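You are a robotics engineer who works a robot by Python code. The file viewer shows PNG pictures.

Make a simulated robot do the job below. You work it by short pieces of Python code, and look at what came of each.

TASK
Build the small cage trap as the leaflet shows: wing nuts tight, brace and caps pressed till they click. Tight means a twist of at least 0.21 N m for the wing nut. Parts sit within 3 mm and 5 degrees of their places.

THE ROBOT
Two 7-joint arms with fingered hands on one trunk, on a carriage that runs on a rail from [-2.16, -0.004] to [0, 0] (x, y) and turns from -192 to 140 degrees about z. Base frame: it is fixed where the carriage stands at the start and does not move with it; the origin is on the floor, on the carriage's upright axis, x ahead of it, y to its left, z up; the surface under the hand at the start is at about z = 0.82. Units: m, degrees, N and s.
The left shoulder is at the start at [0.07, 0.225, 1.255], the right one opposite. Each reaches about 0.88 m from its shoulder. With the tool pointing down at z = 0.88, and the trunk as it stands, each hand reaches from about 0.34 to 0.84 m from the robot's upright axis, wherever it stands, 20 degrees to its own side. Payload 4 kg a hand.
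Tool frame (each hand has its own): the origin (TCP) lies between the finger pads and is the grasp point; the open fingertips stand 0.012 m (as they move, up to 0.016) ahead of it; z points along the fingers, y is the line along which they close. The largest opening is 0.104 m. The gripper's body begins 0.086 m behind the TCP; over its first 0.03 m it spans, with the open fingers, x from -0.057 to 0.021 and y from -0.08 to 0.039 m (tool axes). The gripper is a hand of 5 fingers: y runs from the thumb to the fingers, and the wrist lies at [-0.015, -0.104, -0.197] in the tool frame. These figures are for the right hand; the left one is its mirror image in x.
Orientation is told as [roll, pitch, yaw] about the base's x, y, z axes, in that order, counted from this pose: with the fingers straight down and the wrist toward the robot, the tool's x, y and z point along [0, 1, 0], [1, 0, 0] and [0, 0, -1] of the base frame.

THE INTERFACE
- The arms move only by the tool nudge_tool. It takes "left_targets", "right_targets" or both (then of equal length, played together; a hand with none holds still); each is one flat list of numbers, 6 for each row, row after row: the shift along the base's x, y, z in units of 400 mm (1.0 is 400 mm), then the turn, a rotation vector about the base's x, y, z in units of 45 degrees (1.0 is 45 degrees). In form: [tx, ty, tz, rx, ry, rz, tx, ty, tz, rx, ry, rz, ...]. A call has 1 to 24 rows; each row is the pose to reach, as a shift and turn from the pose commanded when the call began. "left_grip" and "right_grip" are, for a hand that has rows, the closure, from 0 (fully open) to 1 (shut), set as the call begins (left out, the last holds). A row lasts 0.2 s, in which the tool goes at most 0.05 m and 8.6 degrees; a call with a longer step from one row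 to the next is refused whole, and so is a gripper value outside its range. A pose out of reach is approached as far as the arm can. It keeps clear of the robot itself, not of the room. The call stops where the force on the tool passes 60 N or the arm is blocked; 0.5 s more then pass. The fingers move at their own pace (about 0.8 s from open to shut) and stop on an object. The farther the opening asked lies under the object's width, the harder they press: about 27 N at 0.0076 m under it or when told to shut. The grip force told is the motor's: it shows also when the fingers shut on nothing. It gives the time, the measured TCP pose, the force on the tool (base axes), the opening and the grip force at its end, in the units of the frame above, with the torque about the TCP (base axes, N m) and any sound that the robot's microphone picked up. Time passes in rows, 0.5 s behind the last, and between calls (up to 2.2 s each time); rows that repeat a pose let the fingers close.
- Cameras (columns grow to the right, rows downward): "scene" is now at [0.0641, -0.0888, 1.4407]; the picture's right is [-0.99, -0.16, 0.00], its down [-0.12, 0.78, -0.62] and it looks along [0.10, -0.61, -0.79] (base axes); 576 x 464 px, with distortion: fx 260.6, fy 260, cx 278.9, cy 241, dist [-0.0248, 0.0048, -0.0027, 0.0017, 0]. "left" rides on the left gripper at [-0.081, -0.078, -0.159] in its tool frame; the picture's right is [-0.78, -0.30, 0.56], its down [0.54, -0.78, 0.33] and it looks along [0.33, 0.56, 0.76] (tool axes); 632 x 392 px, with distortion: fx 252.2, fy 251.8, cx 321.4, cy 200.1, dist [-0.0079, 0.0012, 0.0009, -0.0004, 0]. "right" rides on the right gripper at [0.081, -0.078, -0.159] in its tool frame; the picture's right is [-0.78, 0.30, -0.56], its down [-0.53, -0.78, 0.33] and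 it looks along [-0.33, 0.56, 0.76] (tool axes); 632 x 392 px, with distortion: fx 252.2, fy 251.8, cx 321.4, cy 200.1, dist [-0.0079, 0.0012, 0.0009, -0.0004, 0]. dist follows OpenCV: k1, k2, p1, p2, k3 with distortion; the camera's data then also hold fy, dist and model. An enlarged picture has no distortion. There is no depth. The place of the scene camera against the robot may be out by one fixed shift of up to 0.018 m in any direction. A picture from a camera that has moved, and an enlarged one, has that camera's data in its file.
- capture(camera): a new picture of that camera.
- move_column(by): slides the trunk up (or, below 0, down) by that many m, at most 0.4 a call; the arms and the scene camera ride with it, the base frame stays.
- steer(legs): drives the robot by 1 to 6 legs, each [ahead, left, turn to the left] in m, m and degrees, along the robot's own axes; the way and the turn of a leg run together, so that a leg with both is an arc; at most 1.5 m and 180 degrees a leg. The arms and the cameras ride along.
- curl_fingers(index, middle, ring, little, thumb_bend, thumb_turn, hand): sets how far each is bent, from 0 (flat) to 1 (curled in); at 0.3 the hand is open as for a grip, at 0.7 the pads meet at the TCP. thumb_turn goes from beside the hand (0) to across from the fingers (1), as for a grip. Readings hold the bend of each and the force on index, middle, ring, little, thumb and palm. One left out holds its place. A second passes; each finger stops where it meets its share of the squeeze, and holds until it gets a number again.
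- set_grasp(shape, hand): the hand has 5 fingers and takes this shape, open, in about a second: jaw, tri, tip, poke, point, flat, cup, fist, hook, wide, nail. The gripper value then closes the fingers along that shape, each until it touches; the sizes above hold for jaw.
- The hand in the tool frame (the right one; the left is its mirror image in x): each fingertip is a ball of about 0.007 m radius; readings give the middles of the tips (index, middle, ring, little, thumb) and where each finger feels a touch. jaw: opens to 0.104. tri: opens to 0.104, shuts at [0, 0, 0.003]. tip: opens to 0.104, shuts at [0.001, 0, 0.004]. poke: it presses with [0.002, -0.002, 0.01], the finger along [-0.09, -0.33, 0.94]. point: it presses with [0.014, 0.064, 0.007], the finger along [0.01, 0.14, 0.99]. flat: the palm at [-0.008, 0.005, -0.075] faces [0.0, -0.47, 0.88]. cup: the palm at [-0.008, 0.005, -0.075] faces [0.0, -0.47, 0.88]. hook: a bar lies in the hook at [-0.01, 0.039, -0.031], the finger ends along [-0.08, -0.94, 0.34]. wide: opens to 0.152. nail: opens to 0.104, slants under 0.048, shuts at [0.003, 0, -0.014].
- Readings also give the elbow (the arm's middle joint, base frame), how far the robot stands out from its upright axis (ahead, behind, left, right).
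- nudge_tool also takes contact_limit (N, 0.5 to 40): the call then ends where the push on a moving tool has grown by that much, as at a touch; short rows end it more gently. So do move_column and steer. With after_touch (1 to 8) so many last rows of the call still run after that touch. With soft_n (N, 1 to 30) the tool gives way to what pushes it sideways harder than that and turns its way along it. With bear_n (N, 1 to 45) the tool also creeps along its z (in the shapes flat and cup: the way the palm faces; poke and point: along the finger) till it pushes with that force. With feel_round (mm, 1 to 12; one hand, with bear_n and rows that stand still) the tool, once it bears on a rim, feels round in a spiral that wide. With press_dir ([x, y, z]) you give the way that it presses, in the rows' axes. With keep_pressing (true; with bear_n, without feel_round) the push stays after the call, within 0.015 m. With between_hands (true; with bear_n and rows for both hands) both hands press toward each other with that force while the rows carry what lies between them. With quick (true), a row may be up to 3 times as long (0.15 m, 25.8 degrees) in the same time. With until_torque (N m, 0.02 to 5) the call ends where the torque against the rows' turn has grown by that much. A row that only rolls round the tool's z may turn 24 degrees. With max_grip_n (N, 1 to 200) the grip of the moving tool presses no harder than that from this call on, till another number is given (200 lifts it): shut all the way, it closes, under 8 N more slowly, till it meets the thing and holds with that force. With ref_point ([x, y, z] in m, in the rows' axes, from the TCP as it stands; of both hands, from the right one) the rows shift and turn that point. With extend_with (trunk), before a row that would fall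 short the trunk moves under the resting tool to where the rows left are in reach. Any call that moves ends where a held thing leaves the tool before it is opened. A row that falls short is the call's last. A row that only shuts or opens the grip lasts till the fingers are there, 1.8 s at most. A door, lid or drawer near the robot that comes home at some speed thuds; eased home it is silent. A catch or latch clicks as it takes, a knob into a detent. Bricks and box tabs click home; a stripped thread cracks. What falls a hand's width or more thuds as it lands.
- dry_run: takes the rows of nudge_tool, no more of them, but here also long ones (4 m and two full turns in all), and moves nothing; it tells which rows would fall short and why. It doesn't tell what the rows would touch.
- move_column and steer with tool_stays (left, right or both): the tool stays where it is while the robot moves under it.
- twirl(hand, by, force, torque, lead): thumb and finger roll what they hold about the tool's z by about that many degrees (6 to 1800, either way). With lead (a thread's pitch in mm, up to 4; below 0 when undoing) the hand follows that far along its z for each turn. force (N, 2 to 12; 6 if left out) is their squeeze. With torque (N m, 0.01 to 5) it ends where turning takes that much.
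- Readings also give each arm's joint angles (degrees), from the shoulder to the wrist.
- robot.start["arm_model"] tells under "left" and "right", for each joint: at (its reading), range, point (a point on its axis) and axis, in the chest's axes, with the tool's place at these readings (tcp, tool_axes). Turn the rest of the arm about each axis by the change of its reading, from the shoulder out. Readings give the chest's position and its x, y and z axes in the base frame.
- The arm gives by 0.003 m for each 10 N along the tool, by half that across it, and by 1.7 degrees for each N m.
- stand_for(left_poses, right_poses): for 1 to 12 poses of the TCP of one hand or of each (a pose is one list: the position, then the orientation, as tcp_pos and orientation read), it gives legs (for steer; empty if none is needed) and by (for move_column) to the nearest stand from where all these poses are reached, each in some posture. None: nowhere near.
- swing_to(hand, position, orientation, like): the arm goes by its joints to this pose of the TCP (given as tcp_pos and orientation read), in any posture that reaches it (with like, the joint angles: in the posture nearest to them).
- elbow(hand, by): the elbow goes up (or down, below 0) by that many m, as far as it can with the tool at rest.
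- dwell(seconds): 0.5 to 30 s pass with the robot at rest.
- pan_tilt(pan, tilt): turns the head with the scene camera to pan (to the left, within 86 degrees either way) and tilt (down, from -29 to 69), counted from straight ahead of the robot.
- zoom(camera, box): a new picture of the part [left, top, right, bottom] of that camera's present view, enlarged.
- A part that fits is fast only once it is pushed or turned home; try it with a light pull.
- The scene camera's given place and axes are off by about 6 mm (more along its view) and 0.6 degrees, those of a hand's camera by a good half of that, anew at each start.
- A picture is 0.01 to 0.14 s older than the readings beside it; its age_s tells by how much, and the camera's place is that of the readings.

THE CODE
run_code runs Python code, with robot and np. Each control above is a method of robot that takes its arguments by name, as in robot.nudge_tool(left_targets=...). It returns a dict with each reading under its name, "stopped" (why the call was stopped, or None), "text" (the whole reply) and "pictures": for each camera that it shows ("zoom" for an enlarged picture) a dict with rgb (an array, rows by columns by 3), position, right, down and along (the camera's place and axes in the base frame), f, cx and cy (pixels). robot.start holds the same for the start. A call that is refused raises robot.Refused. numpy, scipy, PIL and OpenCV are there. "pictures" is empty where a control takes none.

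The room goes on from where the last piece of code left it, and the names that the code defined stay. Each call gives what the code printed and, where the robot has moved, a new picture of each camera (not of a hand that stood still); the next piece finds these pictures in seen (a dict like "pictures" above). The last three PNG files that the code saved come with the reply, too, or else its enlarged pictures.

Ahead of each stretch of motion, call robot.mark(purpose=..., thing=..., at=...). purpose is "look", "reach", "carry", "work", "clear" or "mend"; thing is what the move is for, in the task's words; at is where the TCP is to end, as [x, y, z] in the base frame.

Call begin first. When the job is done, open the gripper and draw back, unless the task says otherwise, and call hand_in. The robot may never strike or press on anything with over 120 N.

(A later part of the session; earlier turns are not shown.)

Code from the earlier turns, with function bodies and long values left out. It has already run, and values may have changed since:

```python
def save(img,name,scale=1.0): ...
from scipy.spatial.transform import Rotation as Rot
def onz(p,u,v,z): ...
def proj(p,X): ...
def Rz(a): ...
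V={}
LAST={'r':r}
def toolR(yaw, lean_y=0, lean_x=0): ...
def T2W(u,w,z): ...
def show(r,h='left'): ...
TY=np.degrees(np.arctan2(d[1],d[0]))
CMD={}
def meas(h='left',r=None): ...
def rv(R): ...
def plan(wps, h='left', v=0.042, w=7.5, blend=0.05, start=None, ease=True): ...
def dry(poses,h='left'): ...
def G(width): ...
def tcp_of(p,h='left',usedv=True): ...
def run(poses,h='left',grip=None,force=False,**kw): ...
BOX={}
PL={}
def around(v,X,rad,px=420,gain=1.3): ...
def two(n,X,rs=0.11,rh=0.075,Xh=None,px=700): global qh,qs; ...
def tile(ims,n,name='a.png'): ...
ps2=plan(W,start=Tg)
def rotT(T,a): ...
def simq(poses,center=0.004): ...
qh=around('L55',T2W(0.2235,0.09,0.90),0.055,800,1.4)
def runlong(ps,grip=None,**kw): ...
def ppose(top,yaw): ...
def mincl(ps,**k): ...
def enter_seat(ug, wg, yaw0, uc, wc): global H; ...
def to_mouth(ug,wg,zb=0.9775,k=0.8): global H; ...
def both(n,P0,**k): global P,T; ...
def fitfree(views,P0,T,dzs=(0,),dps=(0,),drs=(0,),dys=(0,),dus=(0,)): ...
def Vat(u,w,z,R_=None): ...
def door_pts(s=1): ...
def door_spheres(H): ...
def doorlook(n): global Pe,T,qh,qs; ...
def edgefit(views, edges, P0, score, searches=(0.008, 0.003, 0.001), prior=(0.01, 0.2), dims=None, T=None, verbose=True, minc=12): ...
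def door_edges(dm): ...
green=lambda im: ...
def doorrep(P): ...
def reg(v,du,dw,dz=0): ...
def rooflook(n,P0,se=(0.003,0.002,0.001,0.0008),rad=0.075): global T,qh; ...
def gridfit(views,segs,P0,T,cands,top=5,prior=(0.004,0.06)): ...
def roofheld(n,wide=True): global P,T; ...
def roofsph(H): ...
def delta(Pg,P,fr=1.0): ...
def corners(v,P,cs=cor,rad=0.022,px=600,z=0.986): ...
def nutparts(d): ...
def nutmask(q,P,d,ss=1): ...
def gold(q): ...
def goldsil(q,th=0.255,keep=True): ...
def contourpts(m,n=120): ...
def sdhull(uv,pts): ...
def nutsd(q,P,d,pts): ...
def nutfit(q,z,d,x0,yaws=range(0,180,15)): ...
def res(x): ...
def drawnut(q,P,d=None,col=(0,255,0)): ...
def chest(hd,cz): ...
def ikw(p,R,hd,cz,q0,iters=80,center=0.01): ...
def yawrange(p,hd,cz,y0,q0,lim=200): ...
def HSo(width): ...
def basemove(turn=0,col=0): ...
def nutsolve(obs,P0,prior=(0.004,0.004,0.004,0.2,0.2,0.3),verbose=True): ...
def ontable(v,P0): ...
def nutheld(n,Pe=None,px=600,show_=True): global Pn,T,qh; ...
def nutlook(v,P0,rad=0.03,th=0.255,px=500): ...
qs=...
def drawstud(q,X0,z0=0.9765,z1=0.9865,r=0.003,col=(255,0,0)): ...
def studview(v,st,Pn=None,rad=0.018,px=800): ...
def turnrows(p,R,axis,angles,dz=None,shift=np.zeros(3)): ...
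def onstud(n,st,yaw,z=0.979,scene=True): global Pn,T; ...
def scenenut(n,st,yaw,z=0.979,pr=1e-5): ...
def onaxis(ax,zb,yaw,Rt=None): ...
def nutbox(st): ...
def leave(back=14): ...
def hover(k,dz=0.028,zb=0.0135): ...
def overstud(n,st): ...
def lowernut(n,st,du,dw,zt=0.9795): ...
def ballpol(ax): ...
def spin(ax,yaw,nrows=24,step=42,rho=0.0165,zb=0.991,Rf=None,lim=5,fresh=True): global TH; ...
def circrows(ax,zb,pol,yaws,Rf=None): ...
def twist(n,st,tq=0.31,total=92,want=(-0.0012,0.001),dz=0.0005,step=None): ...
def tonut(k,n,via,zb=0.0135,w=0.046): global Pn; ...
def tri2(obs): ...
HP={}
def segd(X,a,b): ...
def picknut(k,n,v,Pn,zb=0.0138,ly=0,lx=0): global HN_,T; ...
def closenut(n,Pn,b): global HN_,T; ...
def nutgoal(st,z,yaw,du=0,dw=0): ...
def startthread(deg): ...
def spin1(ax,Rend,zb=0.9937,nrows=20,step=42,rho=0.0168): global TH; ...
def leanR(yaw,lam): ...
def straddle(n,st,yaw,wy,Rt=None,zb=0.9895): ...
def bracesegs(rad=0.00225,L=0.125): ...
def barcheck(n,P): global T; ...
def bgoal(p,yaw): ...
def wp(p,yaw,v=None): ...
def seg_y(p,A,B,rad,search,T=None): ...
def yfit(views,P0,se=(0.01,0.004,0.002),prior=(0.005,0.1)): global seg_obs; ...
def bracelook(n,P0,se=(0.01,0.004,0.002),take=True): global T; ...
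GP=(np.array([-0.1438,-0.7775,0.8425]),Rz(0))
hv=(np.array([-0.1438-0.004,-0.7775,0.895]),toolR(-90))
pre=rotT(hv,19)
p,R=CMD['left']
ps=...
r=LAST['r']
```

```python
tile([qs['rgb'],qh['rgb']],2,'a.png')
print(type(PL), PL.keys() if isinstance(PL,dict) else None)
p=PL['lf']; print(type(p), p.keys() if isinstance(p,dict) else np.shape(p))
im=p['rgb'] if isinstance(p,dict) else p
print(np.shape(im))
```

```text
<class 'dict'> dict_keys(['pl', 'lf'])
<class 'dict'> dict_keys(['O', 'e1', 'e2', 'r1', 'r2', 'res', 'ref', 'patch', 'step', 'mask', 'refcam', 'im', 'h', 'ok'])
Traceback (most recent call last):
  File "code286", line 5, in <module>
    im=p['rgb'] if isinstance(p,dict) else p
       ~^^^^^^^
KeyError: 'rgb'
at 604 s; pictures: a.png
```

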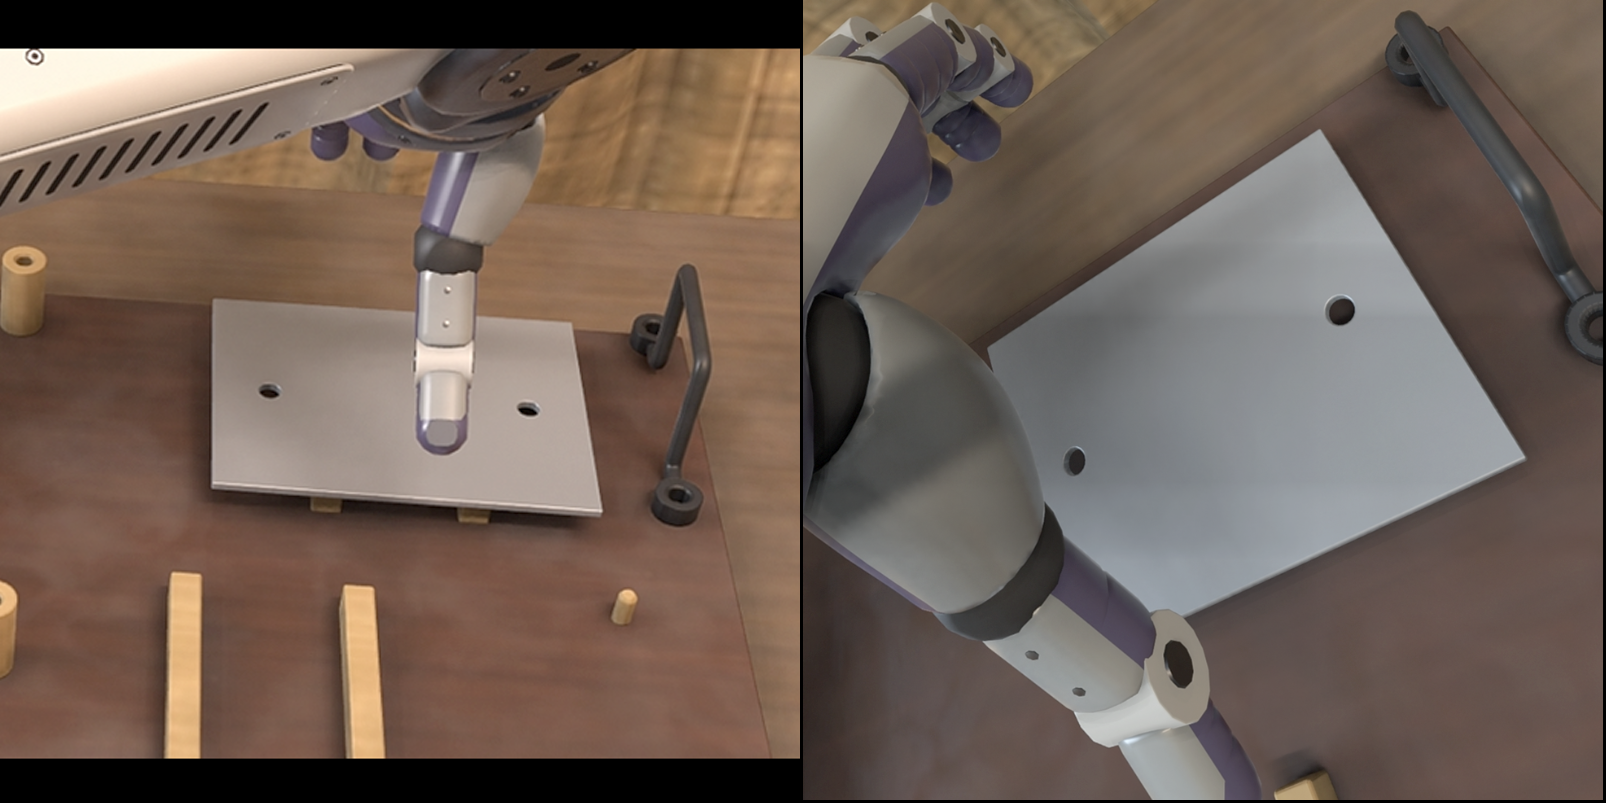

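```python
p=PL['lf']; 
for k,v in p.items(): print(k, np.shape(v) if hasattr(v,'shape') else (v if not isinstance(v,dict) else list(v.keys())))
print(list(V.keys())[:30])
import os; print(sorted([f for f in os.listdir('.') if f.endswith('.png')]))
```

```text
O (3,)
e1 (3,)
e2 (3,)
r1 (-0.44, 0)
r2 (-0.3, 0)
res 0.0004
ref L1
patch 0.018
step 0.016
mask None
refcam ['position', 'right', 'down', 'along', 'f', 'cx', 'cy', 'rgb', 'cam', 'name', 'rd']
im (750, 1100, 3)
h (750, 1100)
ok (750, 1100)
['S0', 'R0', 'L0', 'S0b', 'S1', 'L1', 'R1', 'S2', 'L2', 'R2', 'L3', 'S3', 'L3b', 'S3b', 'L4', 'L5', 'L6', 'L7', 'L8', 'S4', 'L9', 'L10', 'L11', 'L12', 'L13', 'L14', 'L15', 'L15m', 'L16', 'L17']
['_.png', 'a.png', 'b.png', 'c.png']
at 604 s; pictures: none, as the robot has not moved
```

```python
im=PL['lf']['im']; save(np.clip(im,0,255),'a.png',1.5)
```

```text
at 604 s; pictures: a.png
```

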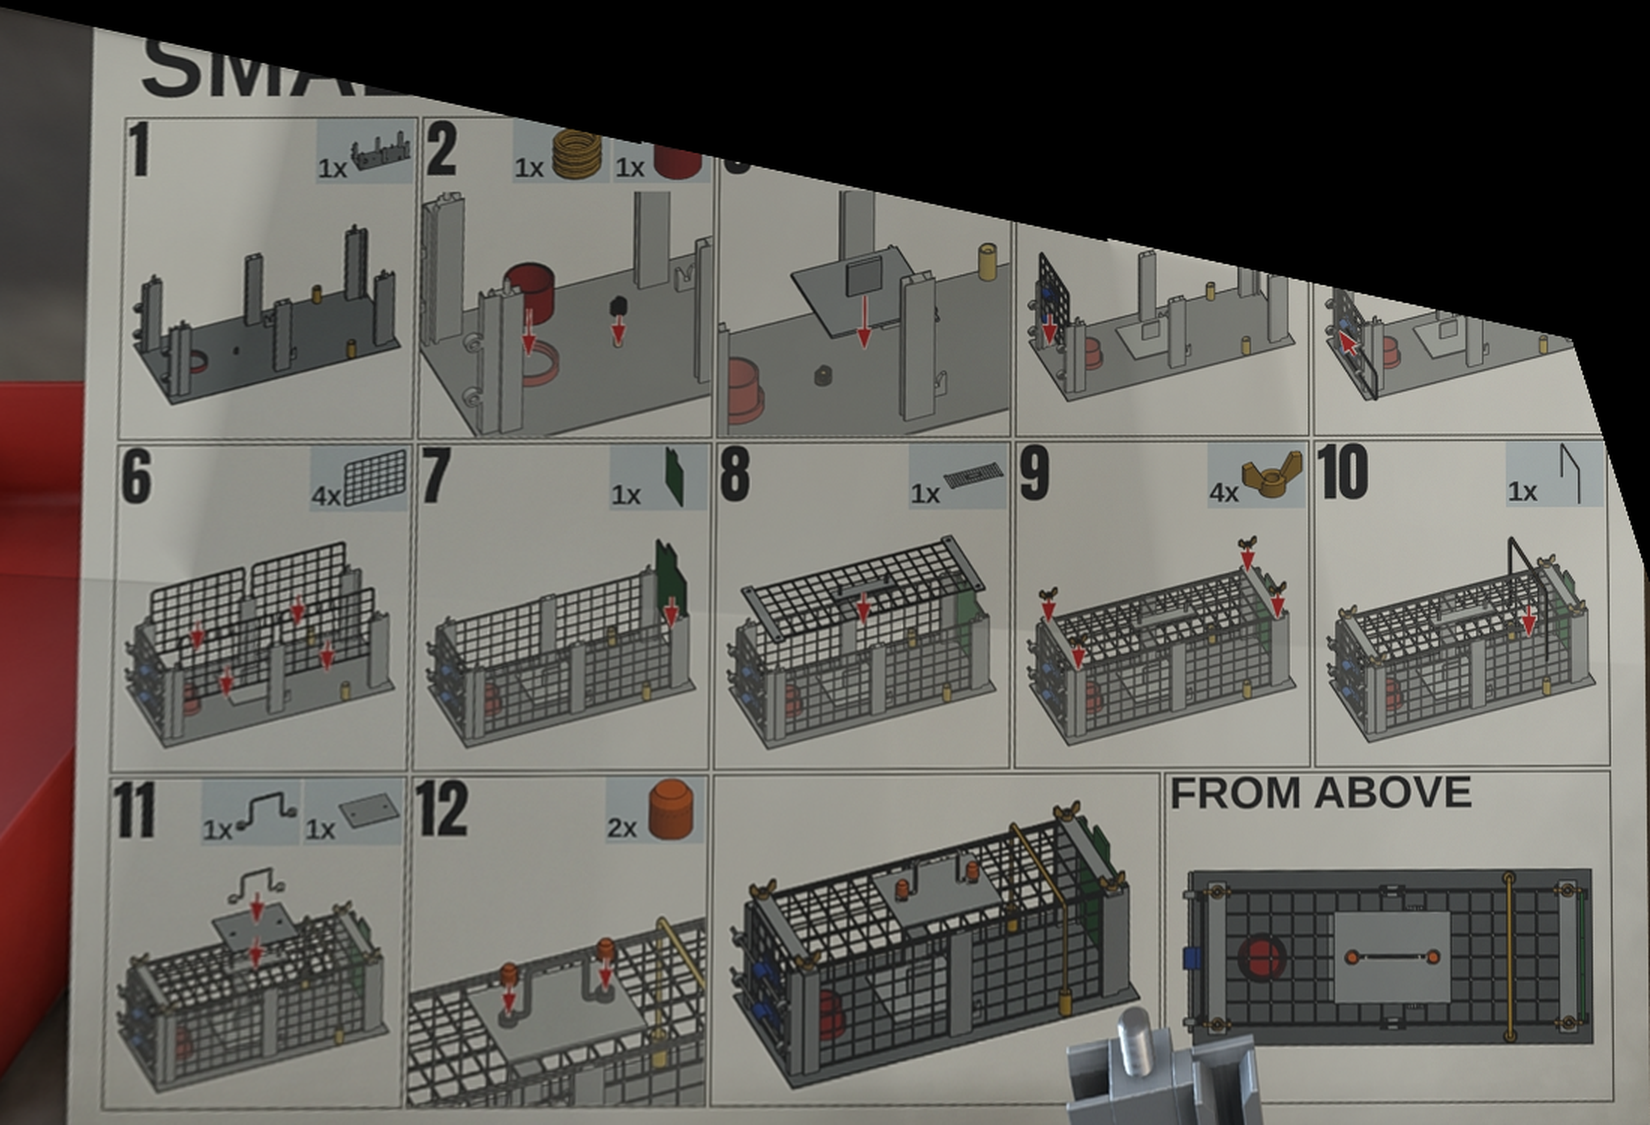

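```python
two('161',np.array([-0.1438,-0.7775,0.844]),rs=0.14,rh=0.11,px=800)
# scene px and hand px of holes / corners
pts={'holeP':((269.5,391),(1074.5-803,461)),'holeM':((528,408.5),(1339.5-803,310)),'cFP':((213,299),(988-803,348)),'cFM':((572,323),(1320-803,130)),'cNM':((601,511),(1524-803,458))}
for k,(a,b) in pts.items():
    print(k,'scene@z',np.round(onz(qs,*a,0.844),4),'hand@z',np.round(onz(qh,*b,0.844),4),'tri',tri2([(qs,*a),(qh,*b)]))
print('cNP',np.round(onz(qs,212,484,0.844),4))
print(BOX.keys())
```

```text
holeP scene@z [-0.0984 -0.7773  0.844 ] hand@z [-0.0988 -0.7805  0.844 ] tri (array([-0.0983, -0.7807,  0.8419]), array([0.8, 0.8]))
holeM scene@z [-0.188  -0.7778  0.844 ] hand@z [-0.1884 -0.7807  0.844 ] tri (array([-0.1884, -0.7815,  0.8412]), array([0.5, 0.5]))
cFP scene@z [-0.0784 -0.8266  0.844 ] hand@z [-0.0791 -0.8297  0.844 ] tri (array([-0.0783, -0.8303,  0.8419]), array([0.7, 0.7]))
cFM scene@z [-0.208  -0.8269  0.844 ] hand@z [-0.2081 -0.8298  0.844 ] tri (array([-0.2085, -0.8309,  0.8413]), array([0.7, 0.7]))
cNM scene@z [-0.2077 -0.7282  0.844 ] hand@z [-0.208  -0.7311  0.844 ] tri (array([-0.2082, -0.7313,  0.8413]), array([0.4, 0.4]))
cNP [-0.0786 -0.7274  0.844 ]
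dict_keys(['table', 'tray', 'shelf', 'wall', 'postMN', 'postRN', 'postFN', 'studRN', 'studFN', 'postMF', 'postRF', 'postFF', 'studRF', 'studFF', 'handle', 'leaflet', 'rearpanel', 'pin', 'side0', 'side1', 'side2', 'side3', 'doorp', 'tabp', 'roofp', 'hs0', 'hs1', 'nutFN', 'nutFF', 'nutRN', 'nutRF', 'bracep'])
at 604 s; pictures: none, as the robot has not moved
```

```python
Rg=toolR(-90)
tgt=np.array([-0.1472,-0.7795,0.8462])
robot.mark(purpose='reach',thing='guard plate',at=tgt.tolist())
ps=plan([(np.array([-0.1468,-0.7795,0.868]),Rg,0.014),(tgt,Rg,0.008)],blend=0.01)
print(len(ps),dry(ps))
r=run(ps,grip=1-0.120/0.152,contact_limit=6)
print(r['left_fingertips'],r['left_gripper_width'],r.get('left_touch'))
two('162',np.array([-0.1438,-0.7785,0.844]),rs=0.12,rh=0.10,px=800)
tile([qs['rgb'],qh['rgb']],2,'a.png')
```

```text
6 every row is in reach
left fingertips at the last pose, as now bent (base frame): [[-0.153, -0.86, 0.861], [-0.136, -0.856, 0.857], [-0.117, -0.853, 0.858], [-0.1, -0.849, 0.876], [-0.147, -0.696, 0.861]]
t 606.4 stop: None | p [-0.149, -0.7787, 0.8486] o [0.1, -0.2, -90.1] F [-0.1, -0.6, 1.2] T [-0.01, 0.02, 0.01] w 0.1196 gf 0.1 ff [0.1, 0.0, 0.0, 0.0, 0.0, 0.0] q [59.8, 34.2, -62.7, 64.0, 30.2, -70.1, 67.1] cz 1.2078 | left joints allow a turn about the tool's z of: [90.0, -50.0]
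   meas-cmd mm [-1.8  0.8  2.4] deg [-0.2 -0.1 -0.1]
[[-0.0054, 0.067, -0.0014], [0.0106, 0.0672, 0.0001], [0.0292, 0.0677, -0.0042], [0.0436, 0.0659, -0.0252], [0.0006, -0.0668, -0.0032]] 0.1196 None
at 606 s; pictures: scene, left, a.png
```

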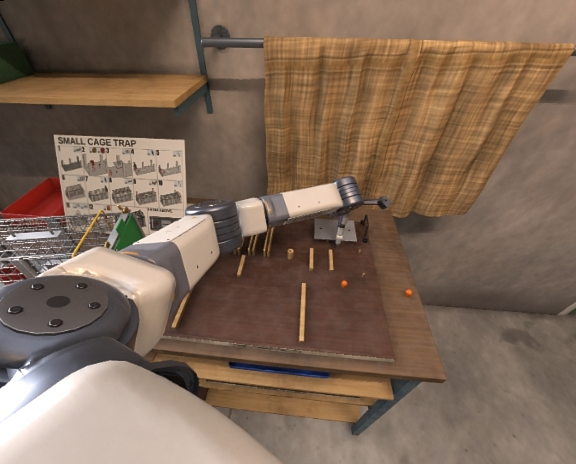

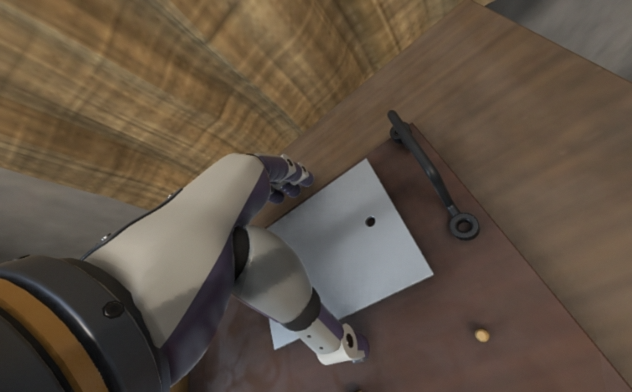

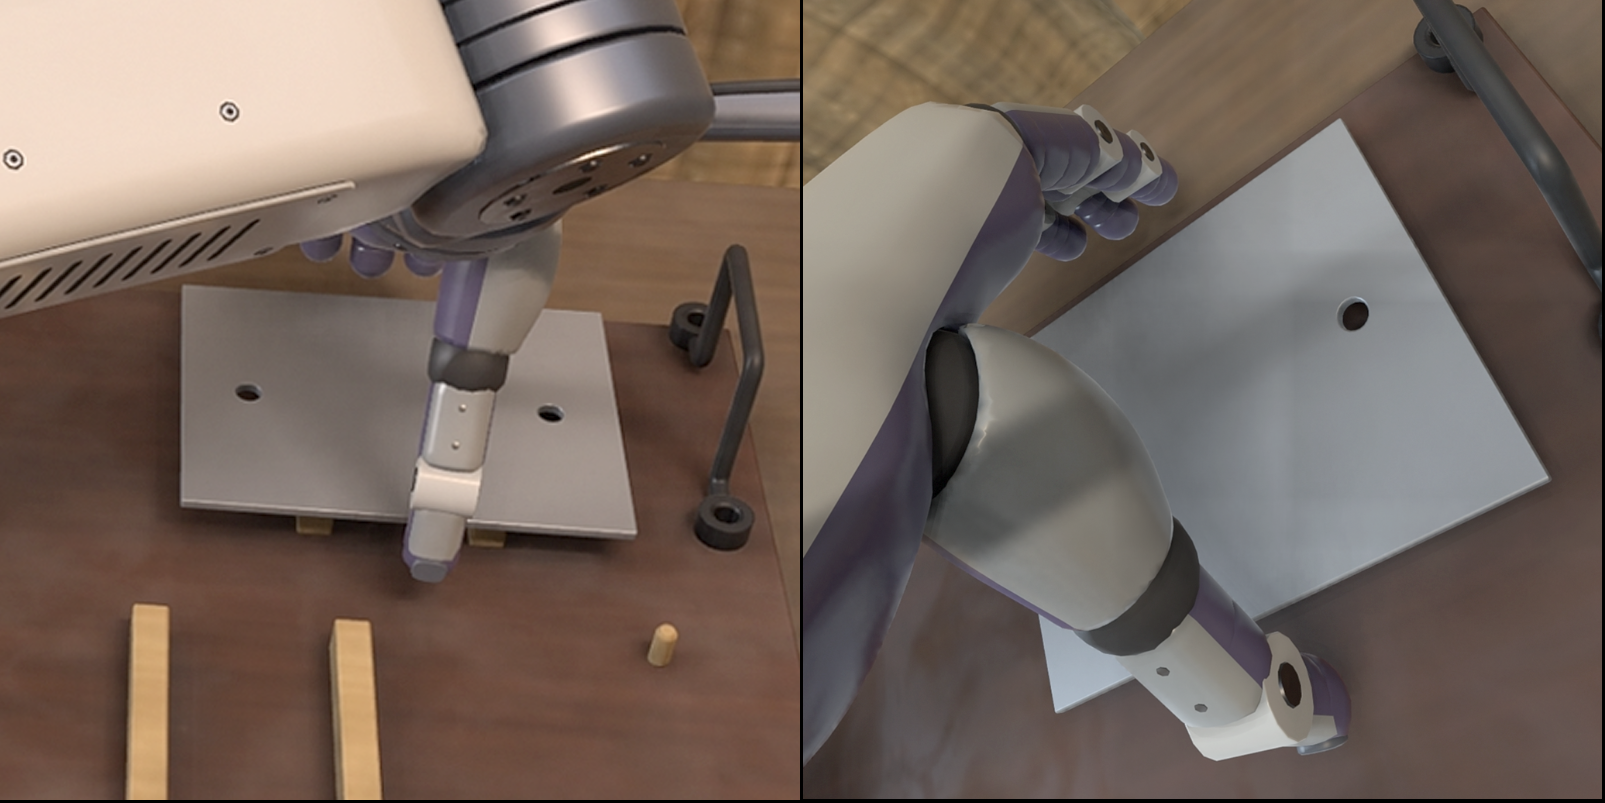

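```python
for z in (0.840,0.842,0.844):
    A=onz(qh,1340-803,119,z);B=onz(qh,1549-803,478,z);Cc=onz(qh,1056-803,712,z);H_=onz(qh,1353-803,314,z)
    print(z,np.round(A,4),np.round(B,4),np.round(Cc,4),np.round(H_,4),'w',np.linalg.norm(A-B).round(4),'l',np.linalg.norm(B-Cc).round(4))
```

```text
0.84 [-0.207  -0.8294  0.84  ] [-0.207  -0.7284  0.84  ] [-0.075  -0.7287  0.84  ] [-0.1869 -0.7792  0.84  ] w 0.1009 l 0.132
0.842 [-0.2072 -0.8278  0.842 ] [-0.2073 -0.7281  0.842 ] [-0.0769 -0.7283  0.842 ] [-0.1874 -0.7782  0.842 ] w 0.0997 l 0.1304
0.844 [-0.2075 -0.8262  0.844 ] [-0.2075 -0.7277  0.844 ] [-0.0787 -0.7279  0.844 ] [-0.1879 -0.7772  0.844 ] w 0.0985 l 0.1288
at 606 s; pictures: none, as the robot has not moved
```

```python
tgt=np.array([-0.1456,-0.7788,0.8408])
robot.mark(purpose='reach',thing='guard plate',at=tgt.tolist())
p0=CMD['left'][0]
r=run([(p0+(tgt-p0)*0.55,Rg),(tgt,Rg)],contact_limit=4)
m=meas()
print(m[0])
if not r['stopped'] and abs(m[0][2]-0.842)<0.0016:
    r=run([CMD['left']]*3,grip=0.55,max_grip_n=14)
    print(r['left_fingertips'],r['left_gripper_width'],r.get('left_touch'))
two('163',np.array([-0.1438,-0.7785,0.842]),rs=0.12,rh=0.10,px=800)
tile([qs['rgb'],qh['rgb']],2,'a.png')
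```

```text
t 607.2 stop: None | p [-0.1451, -0.7778, 0.8411] o [0.1, -0.2, -90.1] F [0.7, 0.1, 0.5] T [0.01, 0.02, 0.0] w 0.1196 gf 0.1 ff [0.0, 0.0, 0.1, 0.0, 0.0, 0.0] q [59.2, 34.5, -62.7, 64.1, 29.9, -69.5, 67.3] cz 1.2078 | left joints allow a turn about the tool's z of: [90.0, -50.0]
   meas-cmd mm [0.5 1.  0.3] deg [-0.2 -0.1 -0.1]
[-0.1451 -0.7778  0.8411]
t 608.7 stop: None | p [-0.1456, -0.7789, 0.8441] o [-0.1, -0.2, -90.1] F [-0.5, -1.4, 4.6] T [0.09, 0.08, 0.06] w 0.0995 gf 13.8 ff [12.5, 5.4, 0.6, 0.0, 15.3, 0.0] q [59.3, 34.5, -62.6, 64.1, 30.0, -69.5, 67.3] cz 1.2078 | left joints allow a turn about the tool's z of: [90.0, -50.0]
   meas-cmd mm [ 0.  -0.1  3.3] deg [-0.2  0.1 -0.1]
[[-0.0062, 0.0527, 0.0049], [0.011, 0.0499, 0.004], [0.028, 0.0512, 0.0001], [0.043, 0.0472, -0.0137], [0.0002, -0.0596, 0.0009]] 0.0995 [[-0.0064, 0.0469, -0.0012], [0.0107, 0.0457, 0.0019], [0.0285, 0.0458, 0.001], None, [0.0001, -0.0536, -0.0006]]
at 609 s; pictures: scene, left, a.png
```

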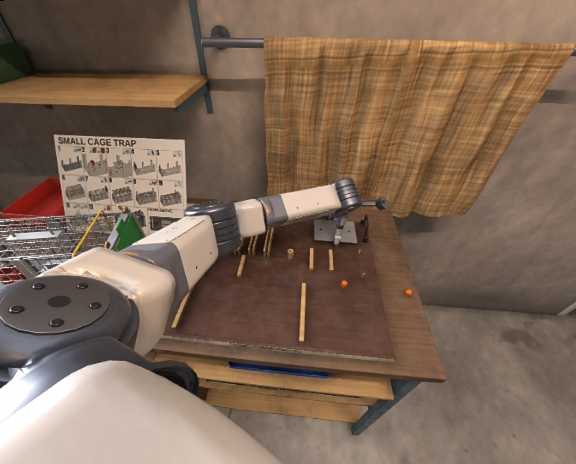

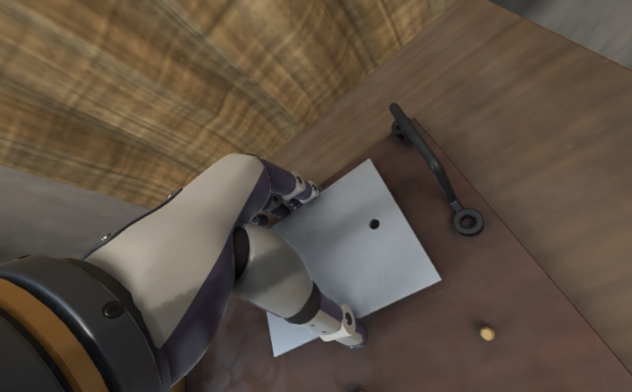

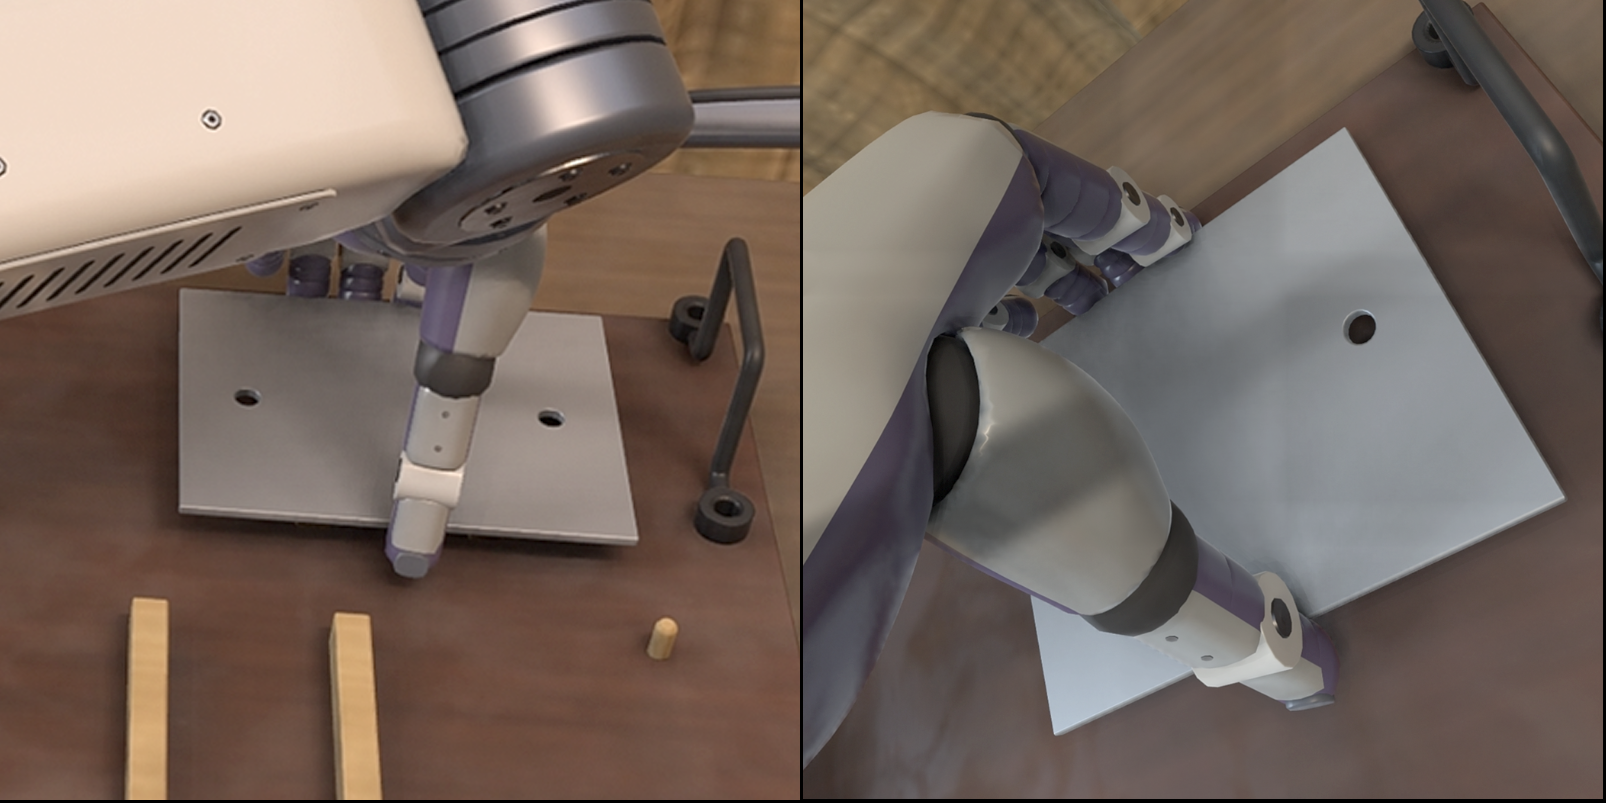

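```python
Ct=T2W(0,0,1.03);Rt=toolR(TY-90)
print(Ct)
plate_pts=np.array([[0.003+x,-0.004+y,0.001,0.002] for x in np.linspace(-0.065,0.065,9) for y in (-0.05,0,0.05)])
m=meas()
ps=plan([(m[0]+[0,0,0.05],Rg,0.015),(np.array([-0.05,-0.70,1.04]),Rg),(np.array([0.33,-0.56,1.07]),Rt),(T2W(0,0,1.045),Rt)],start=m,blend=0.1)
print(len(ps),dry(ps))
mincl(ps,extra=plate_pts,hs=HSo(0.1),skip=('tray',))
```

```text
[ 0.6076 -0.5207  1.03  ]
25 every row is in reach
left fingertips at the last pose, as now bent (base frame): [[0.612, -0.574, 1.041], [0.628, -0.567, 1.042], [0.645, -0.565, 1.046], [0.659, -0.558, 1.06], [0.595, -0.462, 1.044]]
clear mm: [(21.2, 'table', 'ttip', 0), (23.4, 'handle', 'part', 0), (44.0, 'hs0', 'part', 24), (44.2, 'hs1', 'part', 24)] | rows 25 ik err 0.0000 q_end [ 84. 141. -86.  85. 100. -55. -10.]
at 609 s; pictures: scene
```

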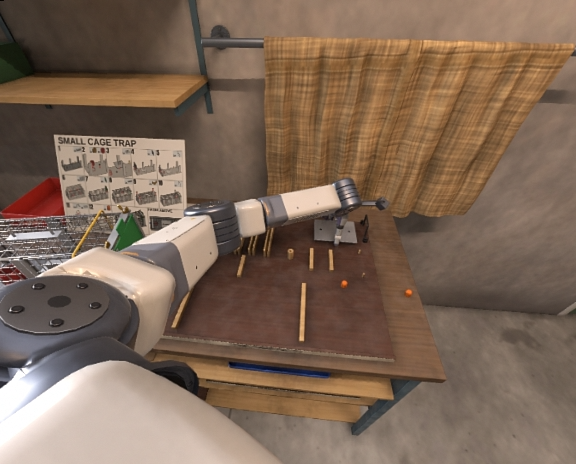

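```python
am=robot.start['arm_model']['left']
print([ (j['range']) for j in (am['joints'] if isinstance(am,dict) and 'joints' in am else am)] if True else None)
ps2=ps+plan([(T2W(0,0,0.987),Rt)],start=ps[-1],v=0.015)
print(simq(ps2)[::3]); print(simq(ps2)[-1])
print(dry(ps2))
```

```text
Traceback (most recent call last):
  File "code294", line 3, in <module>
    print([ (j['range']) for j in (am['joints'] if isinstance(am,dict) and 'joints' in am else am)] if True else None)
             ~^^^^^^^^^
TypeError: string indices must be integers, not 'str'
at 609 s; pictures: none, as the robot has not moved
```

```python
print(am['range'] if 'range' in am else am)
ps2=ps+plan([(T2W(0,0,0.987),Rt)],start=ps[-1],v=0.015)
print(simq(ps2)[::3]); print(simq(ps2)[-1])
print(dry(ps2))
```

```text
[[-66.0, 170.0], [-23.0, 147.0], [-147.0, 147.0], [2.0, 144.0], [-164.0, 164.0], [-115.0, 115.0], [-172.0, 172.0]]
[[ 60.  35. -62.  65.  30. -70.  67.   0.]
 [ 63.  39. -61.  73.  33. -78.  66.   0.]
 [ 66.  54. -57.  96.  42. -91.  68.   0.]
 [ 64.  73. -53. 115.  52. -93.  72.   0.]
 [ 59. 100. -54. 126.  63. -79.  73.   0.]
 [ 62. 125. -64. 129.  71. -62.  63.   0.]
 [ 69. 140. -76. 121.  81. -51.  39.   0.]
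 [ 77. 143. -84. 103.  94. -50.  10.   0.]
 [ 84. 141. -86.  85. 100. -55. -10.   0.]
 [ 88. 141. -90.  85.  97. -53. -10.   0.]
 [ 91. 140. -94.  85.  95. -50. -10.   0.]]
[ 91. 140. -94.  85.  95. -50. -10.   0.]
every row is in reach
left fingertips at the last pose, as now bent (base frame): [[0.612, -0.574, 0.983], [0.628, -0.567, 0.984], [0.645, -0.565, 0.988], [0.659, -0.558, 1.002], [0.595, -0.462, 0.986]]
at 609 s; pictures: scene
```

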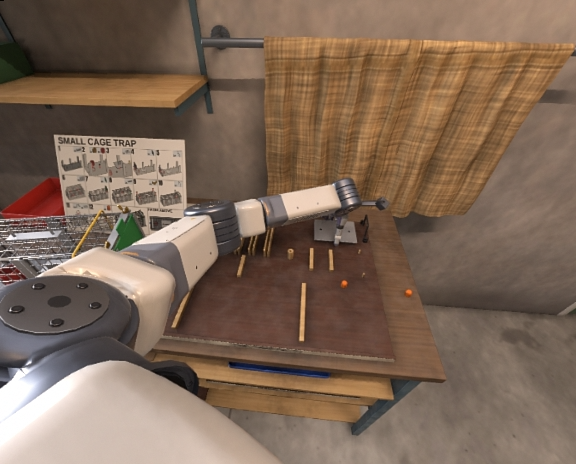

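```python
robot.mark(purpose='carry',thing='guard plate',at=T2W(0,0,0.987).tolist())
p0=CMD['left'][0]
ps=plan([(p0+[0,0,0.025],Rg,0.010),(p0+[0.006,0.006,0.07],Rg,0.02)],blend=0.015)
r=run(ps)
print(r['left_fingertips'],r['left_gripper_width'],r.get('left_touch'))
two('164',meas()[0],rs=0.12,rh=0.10,px=800)
tile([qs['rgb'],qh['rgb']],2,'a.png')
```

```text
t 610.1 stop: stopped in row 5 (left hand): the held thing left the tool; the commanded pose is now the measured one | p [-0.1456, -0.7768, 0.8673] o [0.1, -0.1, -90.1] F [0.2, -0.8, -0.1] T [0.01, 0.0, 0.0] w 0.0689 gf 8.8 ff [0.0, 0.0, 0.1, 0.0, 0.0, 0.0] q [60.3, 35.6, -61.1, 67.0, 30.5, -72.9, 66.3] cz 1.2079 | left joints allow a turn about the tool's z of: [90.0, -60.0] / stopped in row 5 (left hand): the held thing left the tool; the commanded pose is now the measured one
[[-0.0058, 0.0421, 0.0035], [0.0117, 0.041, 0.0037], [0.0283, 0.042, -0.0001], [0.0429, 0.0432, -0.0127], [0.0001, -0.0431, 0.0029]] 0.0689 None
at 610 s; pictures: scene, left, a.png
```

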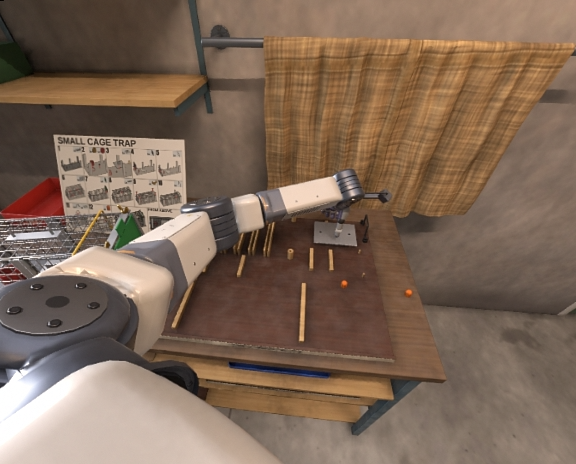

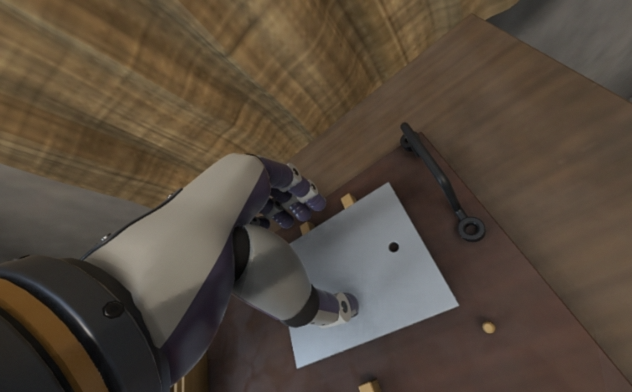

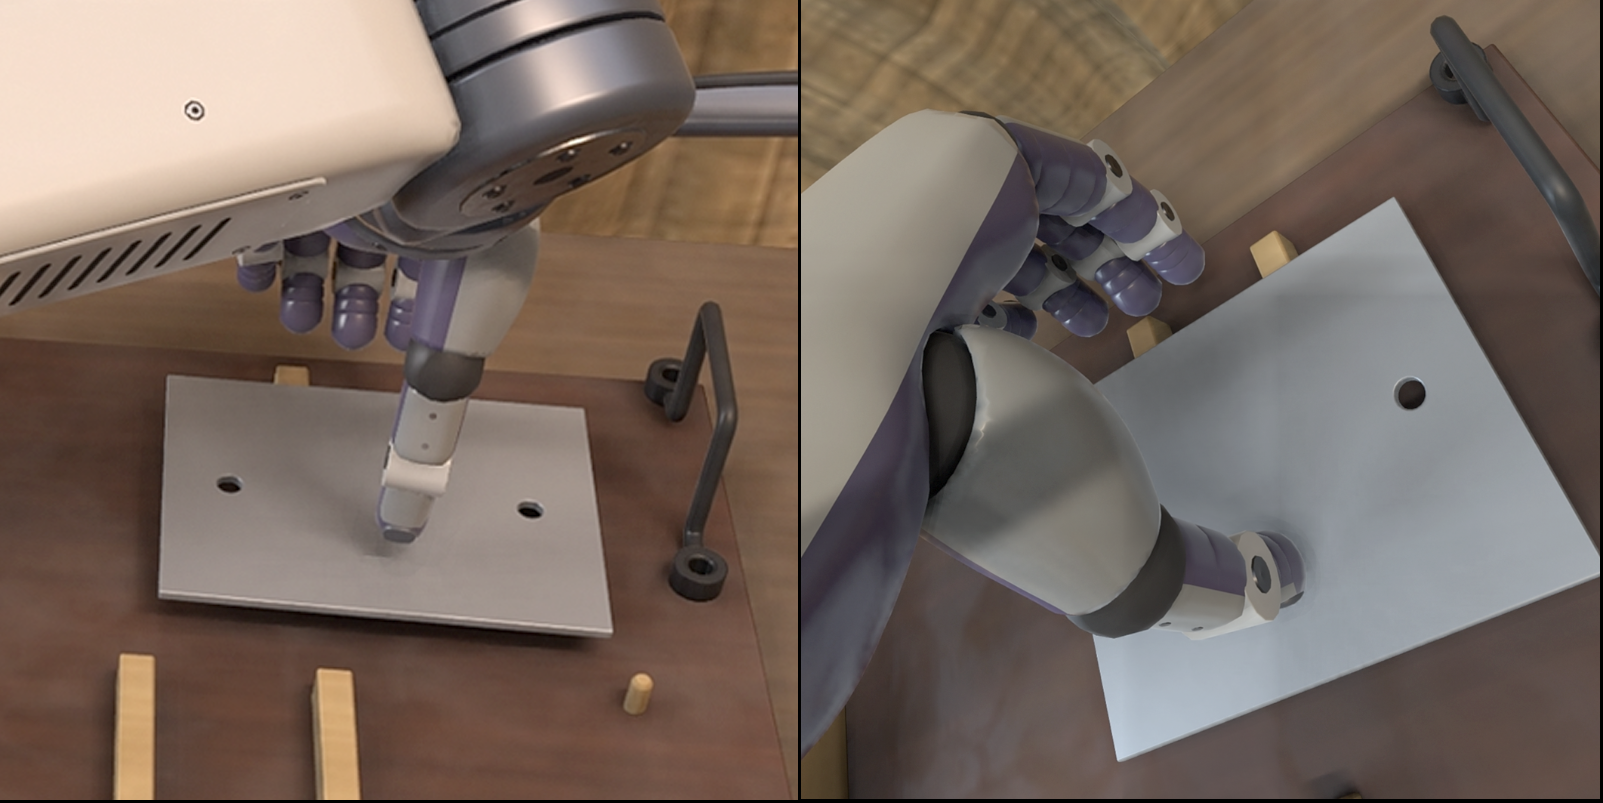

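```python
from scipy.optimize import least_squares
def platefit(obs,P0,wts=None):
    # obs: list of (q,(x,y) on plate top,(u,v))
    def f(x):
        R=Rot.from_rotvec(x[3:]).as_matrix()@P0[1];p=P0[0]+x[:3]
        return np.concatenate([proj(q,p+R@np.array([a[0],a[1],0]))[0]-np.array(uv) for q,a,uv in obs])
    s=least_squares(f,np.zeros(6),x_scale=[.001]*3+[.01]*3);x=s.x
    return (P0[0]+x[:3],Rot.from_rotvec(x[3:]).as_matrix()@P0[1]),np.round(s.fun,1)
cFM,cNM,cNP,cFP,hM,hP=(-.065,-.05),(-.065,.05),(.065,.05),(.065,-.05),(-.045,0),(.045,0)
P0=(np.array([-0.143,-0.778,0.842]),np.eye(3))
X=np.array([-0.1438,-0.7785,0.842])
a=around('S163',X,0.12,800);b=around('L163',X,0.10,800)
oh=[(b,cFM,(1345-803,128)),(b,cNM,(1564-803,497)),(b,cNP,(1055-803,734)),(b,hM,(1359.5-803,327))]
os_=[(a,cFP,(180,290)),(a,cFM,(602,316)),(a,cNM,(637,541)),(a,cNP,(180,509)),(a,hP,(247,397)),(a,hM,(551,418))]
for o in (oh,os_):
    P,e=platefit(o,P0);print(np.round(P[0],4),np.round(np.degrees(rv(P[1])),1),e)
X=np.array([-0.1438,-0.7785,0.844])
a2=around('S162',X,0.12,800);b2=around('L162',X,0.10,800)
oh=[(b2,cFM,(1340-803,119)),(b2,cNM,(1549-803,478)),(b2,cNP,(1056-803,712)),(b2,hM,(1353-803,314))]
os_=[(a2,cFP,(182,286)),(a2,cFM,(601,312)),(a2,cNM,(635,532)),(a2,cNP,(182,500)),(a2,hP,(248,392)),(a2,hM,(550,413))]
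for o in (oh,os_):
    P,e=platefit(o,P0);print(np.round(P[0],4),np.round(np.degrees(rv(P[1])),1),e)
X=np.array([-0.1456,-0.725,0.843])
q1=around('S163',X,0.025,520);q2=around('L163',X,0.025,520)
X=np.array([-0.135,-0.828,0.843])
q3=around('S163',X,0.035,520);q4=around('L163',X,0.035,520)
tile([q1['rgb'],q2['rgb'],q3['rgb'],q4['rgb']],2,'a.png')
```

```text
[-0.1424 -0.7738  0.8416] [ 0.5 -0.1  0.3] [ 0.2 -0.2  0.1 -0.2 -0.  -0.  -0.2  0.4]
[-0.1435 -0.7755  0.8409] [-0.2  0.3  0.1] [ 0.8 -1.  -0.5 -0.2  0.7 -0.6 -0.6 -0.4 -0.   1.6 -0.3  0.7]
[-0.1422 -0.7782  0.842 ] [ 0.  -0.4 -0. ] [ 0.1 -0.3 -0.1 -0.3 -0.   0.   0.1  0.6]
[-0.1439 -0.7822  0.84  ] [ 0.3  0.3 -0. ] [ 0.9 -0.5 -0.8  0.2  0.8 -0.2 -0.9  0.   0.3  0.6 -0.4 -0.2]
at 610 s; pictures: a.png
```

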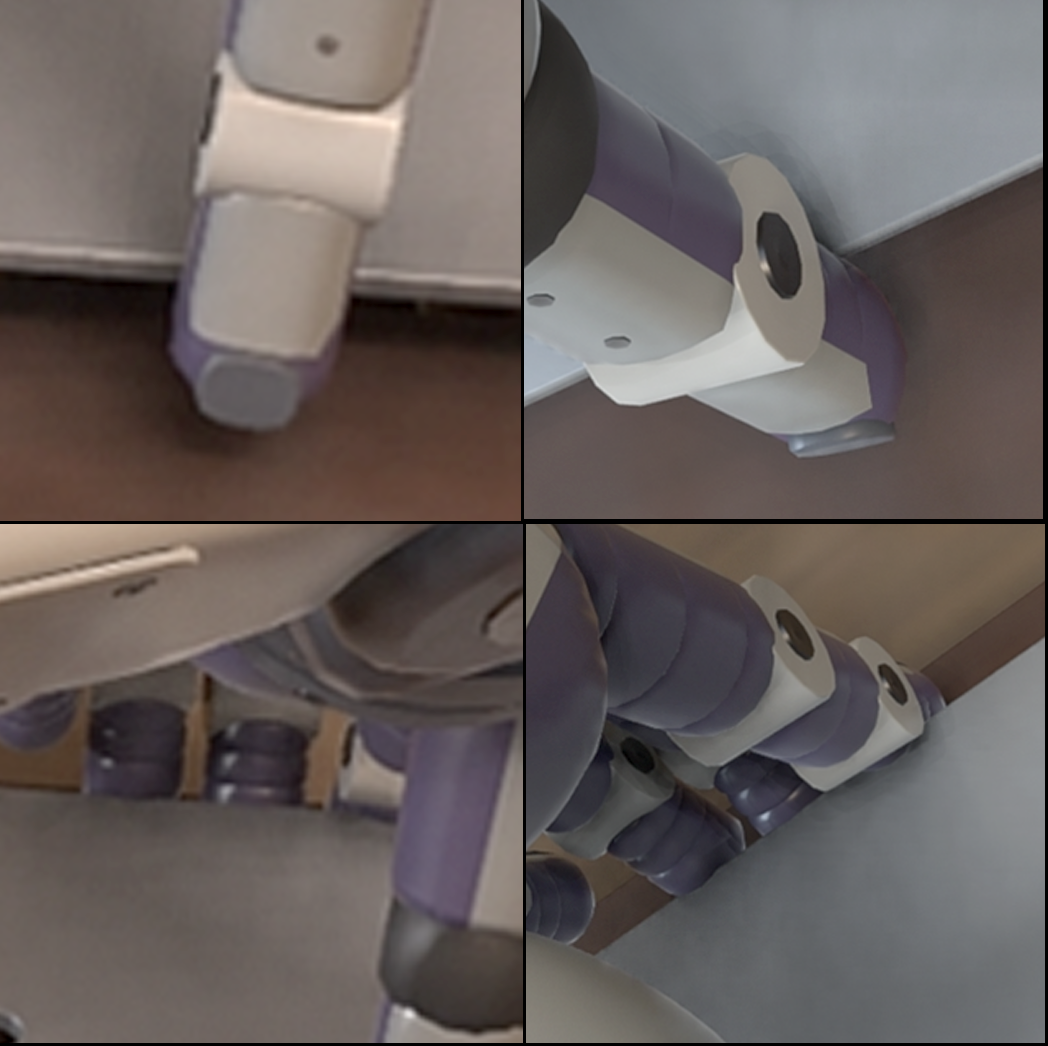

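```python
def toolpt(v,q,u,w,x):
    p,R=tcp_of(v);d=q['along']+q['right']*(u-q['cx'])/q['f']+q['down']*(w-q['cy'])/q.get('fy',q['f'])
    o=R.T@(q['position']-p);d=R.T@d;return o+d*(x-o[0])/d[0]
X0=np.array([-0.1438,-0.7775,0.844])
dat={'L161':(around('L161',X0,0.11,800),(1178,662),(996,48),(955,33)),
'L162':(b2,(1288,685),(1149,153),(1103,131)),'L163':(b,(1281,617),(1178,217),(1131,193)),'L164':(qh,(1260+2,573),(1168+2,213),(1115+2,165))}
for v,(q,t,d_,p_) in dat.items():
    ft=np.array(V[v]['rd']['left_fingertips']) if isinstance(V[v],dict) else None
    T_=toolpt(v,q,t[0]-803,t[1],-0.0085);D_=toolpt(v,q,d_[0]-803,d_[1],-0.0135);P_=toolpt(v,q,p_[0]-803,p_[1],-0.0145)
    print(v,'bend',V[v]['rd']['left_bend'])
    print('  thumb IP',np.round(T_[1:],4),'tip',ft[4,1:],'len %.4f outward %.1f'%(np.linalg.norm(ft[4,1:]-T_[1:]),np.degrees(np.arctan2(-(ft[4,1]-T_[1]),ft[4,2]-T_[2]))))
    print('  index PIP',np.round(P_[1:],4),'DIP',np.round(D_[1:],4),'tip',ft[0,1:],'len %.4f outward %.1f'%(np.linalg.norm(ft[0,1:]-D_[1:]),np.degrees(np.arctan2((ft[0,1]-D_[1]),ft[0,2]-D_[2]))))
```

```text
L161 bend [0.15, 0.2, 0.21, 0.12, 0.01, 1.0]
  thumb IP [-0.0647 -0.0262] tip [-0.0834 -0.0149] len 0.0218 outward 58.9
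  index PIP [ 0.068  -0.0462] DIP [ 0.0774 -0.0273] tip [ 0.0811 -0.014 ] len 0.0138 outward 15.5
L162 bend [0.26, 0.26, 0.25, 0.2, 0.03, 0.98]
  thumb IP [-0.0656 -0.0236] tip [-0.0668 -0.0032] len 0.0205 outward 3.3
  index PIP [ 0.0571 -0.0365] DIP [ 0.0641 -0.014 ] tip [ 0.067  -0.0014] len 0.0129 outward 13.2
L163 bend [0.33, 0.37, 0.37, 0.41, 0.3, 0.98]
  thumb IP [-0.0544 -0.0162] tip [-0.0596  0.0009] len 0.0179 outward 16.9
  index PIP [ 0.0424 -0.0307] DIP [ 0.047  -0.0074] tip [0.0527 0.0049] len 0.0136 outward 24.9
L164 bend [0.44, 0.44, 0.43, 0.44, 0.43, 0.99]
  thumb IP [-0.0475 -0.0165] tip [-0.0431  0.0029] len 0.0199 outward -12.7
  index PIP [ 0.0506 -0.0314] DIP [ 0.0464 -0.0093] tip [0.0421 0.0035] len 0.0135 outward -18.5
at 610 s; pictures: none, as the robot has not moved
```

```python
P0=(np.array([-0.143,-0.765,0.842]),np.eye(3))
oh=[(qh,cFM,(1395-801,198)),(qh,cNP,(1119-801,760)),(qh,hM,(1409-801,394))]
os_=[(qs,cFP,(167,376)),(qs,cFM,(583,408)),(qs,cNM,(613,632)),(qs,cNP,(160,594)),(qs,hP,(229,484)),(qs,hM,(530,509))]
for o in (oh,os_):
    P,e=platefit(o,P0);print(np.round(P[0],4),np.round(np.degrees(rv(P[1])),1),e)
for n,uv in dict(FM=(1395,198),NP=(1119,760),hM=(1409,394)).items(): print(n,np.round(onz(qh,uv[0]-801,uv[1],0.842),4))
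for uv in [(1250,247),(1275,231),(1128,335),(1148,319)]: print('batten',np.round(onz(qh,uv[0]-801,uv[1],0.840),4))
for uv in [(1492,45),(1200,262)]: print('tray edge',np.round(onz(qh,uv[0]-801,uv[1],0.828),4))
for uv in [(120,655),(154,655),(317,670),(351,671)]: print('near battens',np.round(onz(qs,uv[0],uv[1],0.840),4))
```

```text
[-0.1427 -0.762   0.8424] [ 1.6  1.  -1.2] [ 0. -0. -0. -0.  0. -0.]
[-0.1428 -0.7621  0.841 ] [-0.   0.1 -0.9] [-0.  -0.5 -0.1 -0.3  0.2 -0.3 -0.4 -0.5  0.5  1.1 -0.1  0.4]
FM [-0.2088 -0.8107  0.842 ]
NP [-0.0762 -0.7135  0.842 ]
hM [-0.1875 -0.7615  0.842 ]
batten [-0.1644 -0.8252  0.84  ]
batten [-0.1736 -0.825   0.84  ]
batten [-0.1141 -0.8232  0.84  ]
batten [-0.123 -0.824  0.84 ]
tray edge [-0.2534 -0.845   0.828 ]
tray edge [-0.142  -0.8396  0.828 ]
near battens [-0.0661 -0.6876  0.84  ]
near battens [-0.0757 -0.6886  0.84  ]
near battens [-0.1219 -0.6876  0.84  ]
near battens [-0.1315 -0.6882  0.84  ]
at 610 s; pictures: none, as the robot has not moved
```

```python
tgt=np.array([-0.1456,-0.7795,0.8398])
robot.mark(purpose='mend',thing='guard plate',at=tgt.tolist())
ps=plan([(np.array([-0.1456,-0.7678,0.865]),Rg,0.006),(np.array([-0.1456,-0.7678,0.8415]),Rg,0.008),(tgt,Rg,0.005)],blend=0.004)
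print(len(ps),np.round([p[0] for p in ps],4))
r=run(ps,grip=1-0.122/0.152,contact_limit=5,max_grip_n=6)
print(r['left_fingertips'],r['left_gripper_width'],r.get('left_touch'))
two('165',np.array([-0.1438,-0.7725,0.842]),rs=0.12,rh=0.10,px=800)
tile([qs['rgb'],qh['rgb']],2,'a.png')
```

```text
8 [[-0.1456 -0.7739  0.8666]
 [-0.1456 -0.7691  0.8646]
 [-0.1456 -0.7678  0.8573]
 [-0.1456 -0.7678  0.8494]
 [-0.1456 -0.7689  0.8422]
 [-0.1456 -0.7739  0.8406]
 [-0.1456 -0.7775  0.8401]
 [-0.1456 -0.7795  0.8398]]
t 612.4 stop: None | p [-0.1466, -0.779, 0.8388] o [0.1, -0.1, -90.3] F [-1.1, 0.8, -0.1] T [0.01, 0.01, 0.02] w 0.1218 gf 0.0 ff [0.0, 0.0, 0.0, 0.0, 0.3, 0.1] q [58.6, 33.9, -61.2, 63.2, 29.2, -69.4, 66.4] cz 1.2066 | left joints allow a turn about the tool's z of: [90.0, -50.0]
   meas-cmd mm [-1.   0.5 -1. ] deg [-0.1 -0.1 -0.3]
[[-0.0055, 0.0679, -0.0021], [0.0118, 0.0687, -0.0006], [0.0277, 0.0686, -0.0055], [0.0428, 0.0669, -0.0254], [-0.0001, -0.0687, -0.0039]] 0.1218 [None, None, None, None, [-0.0001, -0.061, -0.0052]]
at 612 s; pictures: scene, left, a.png
```

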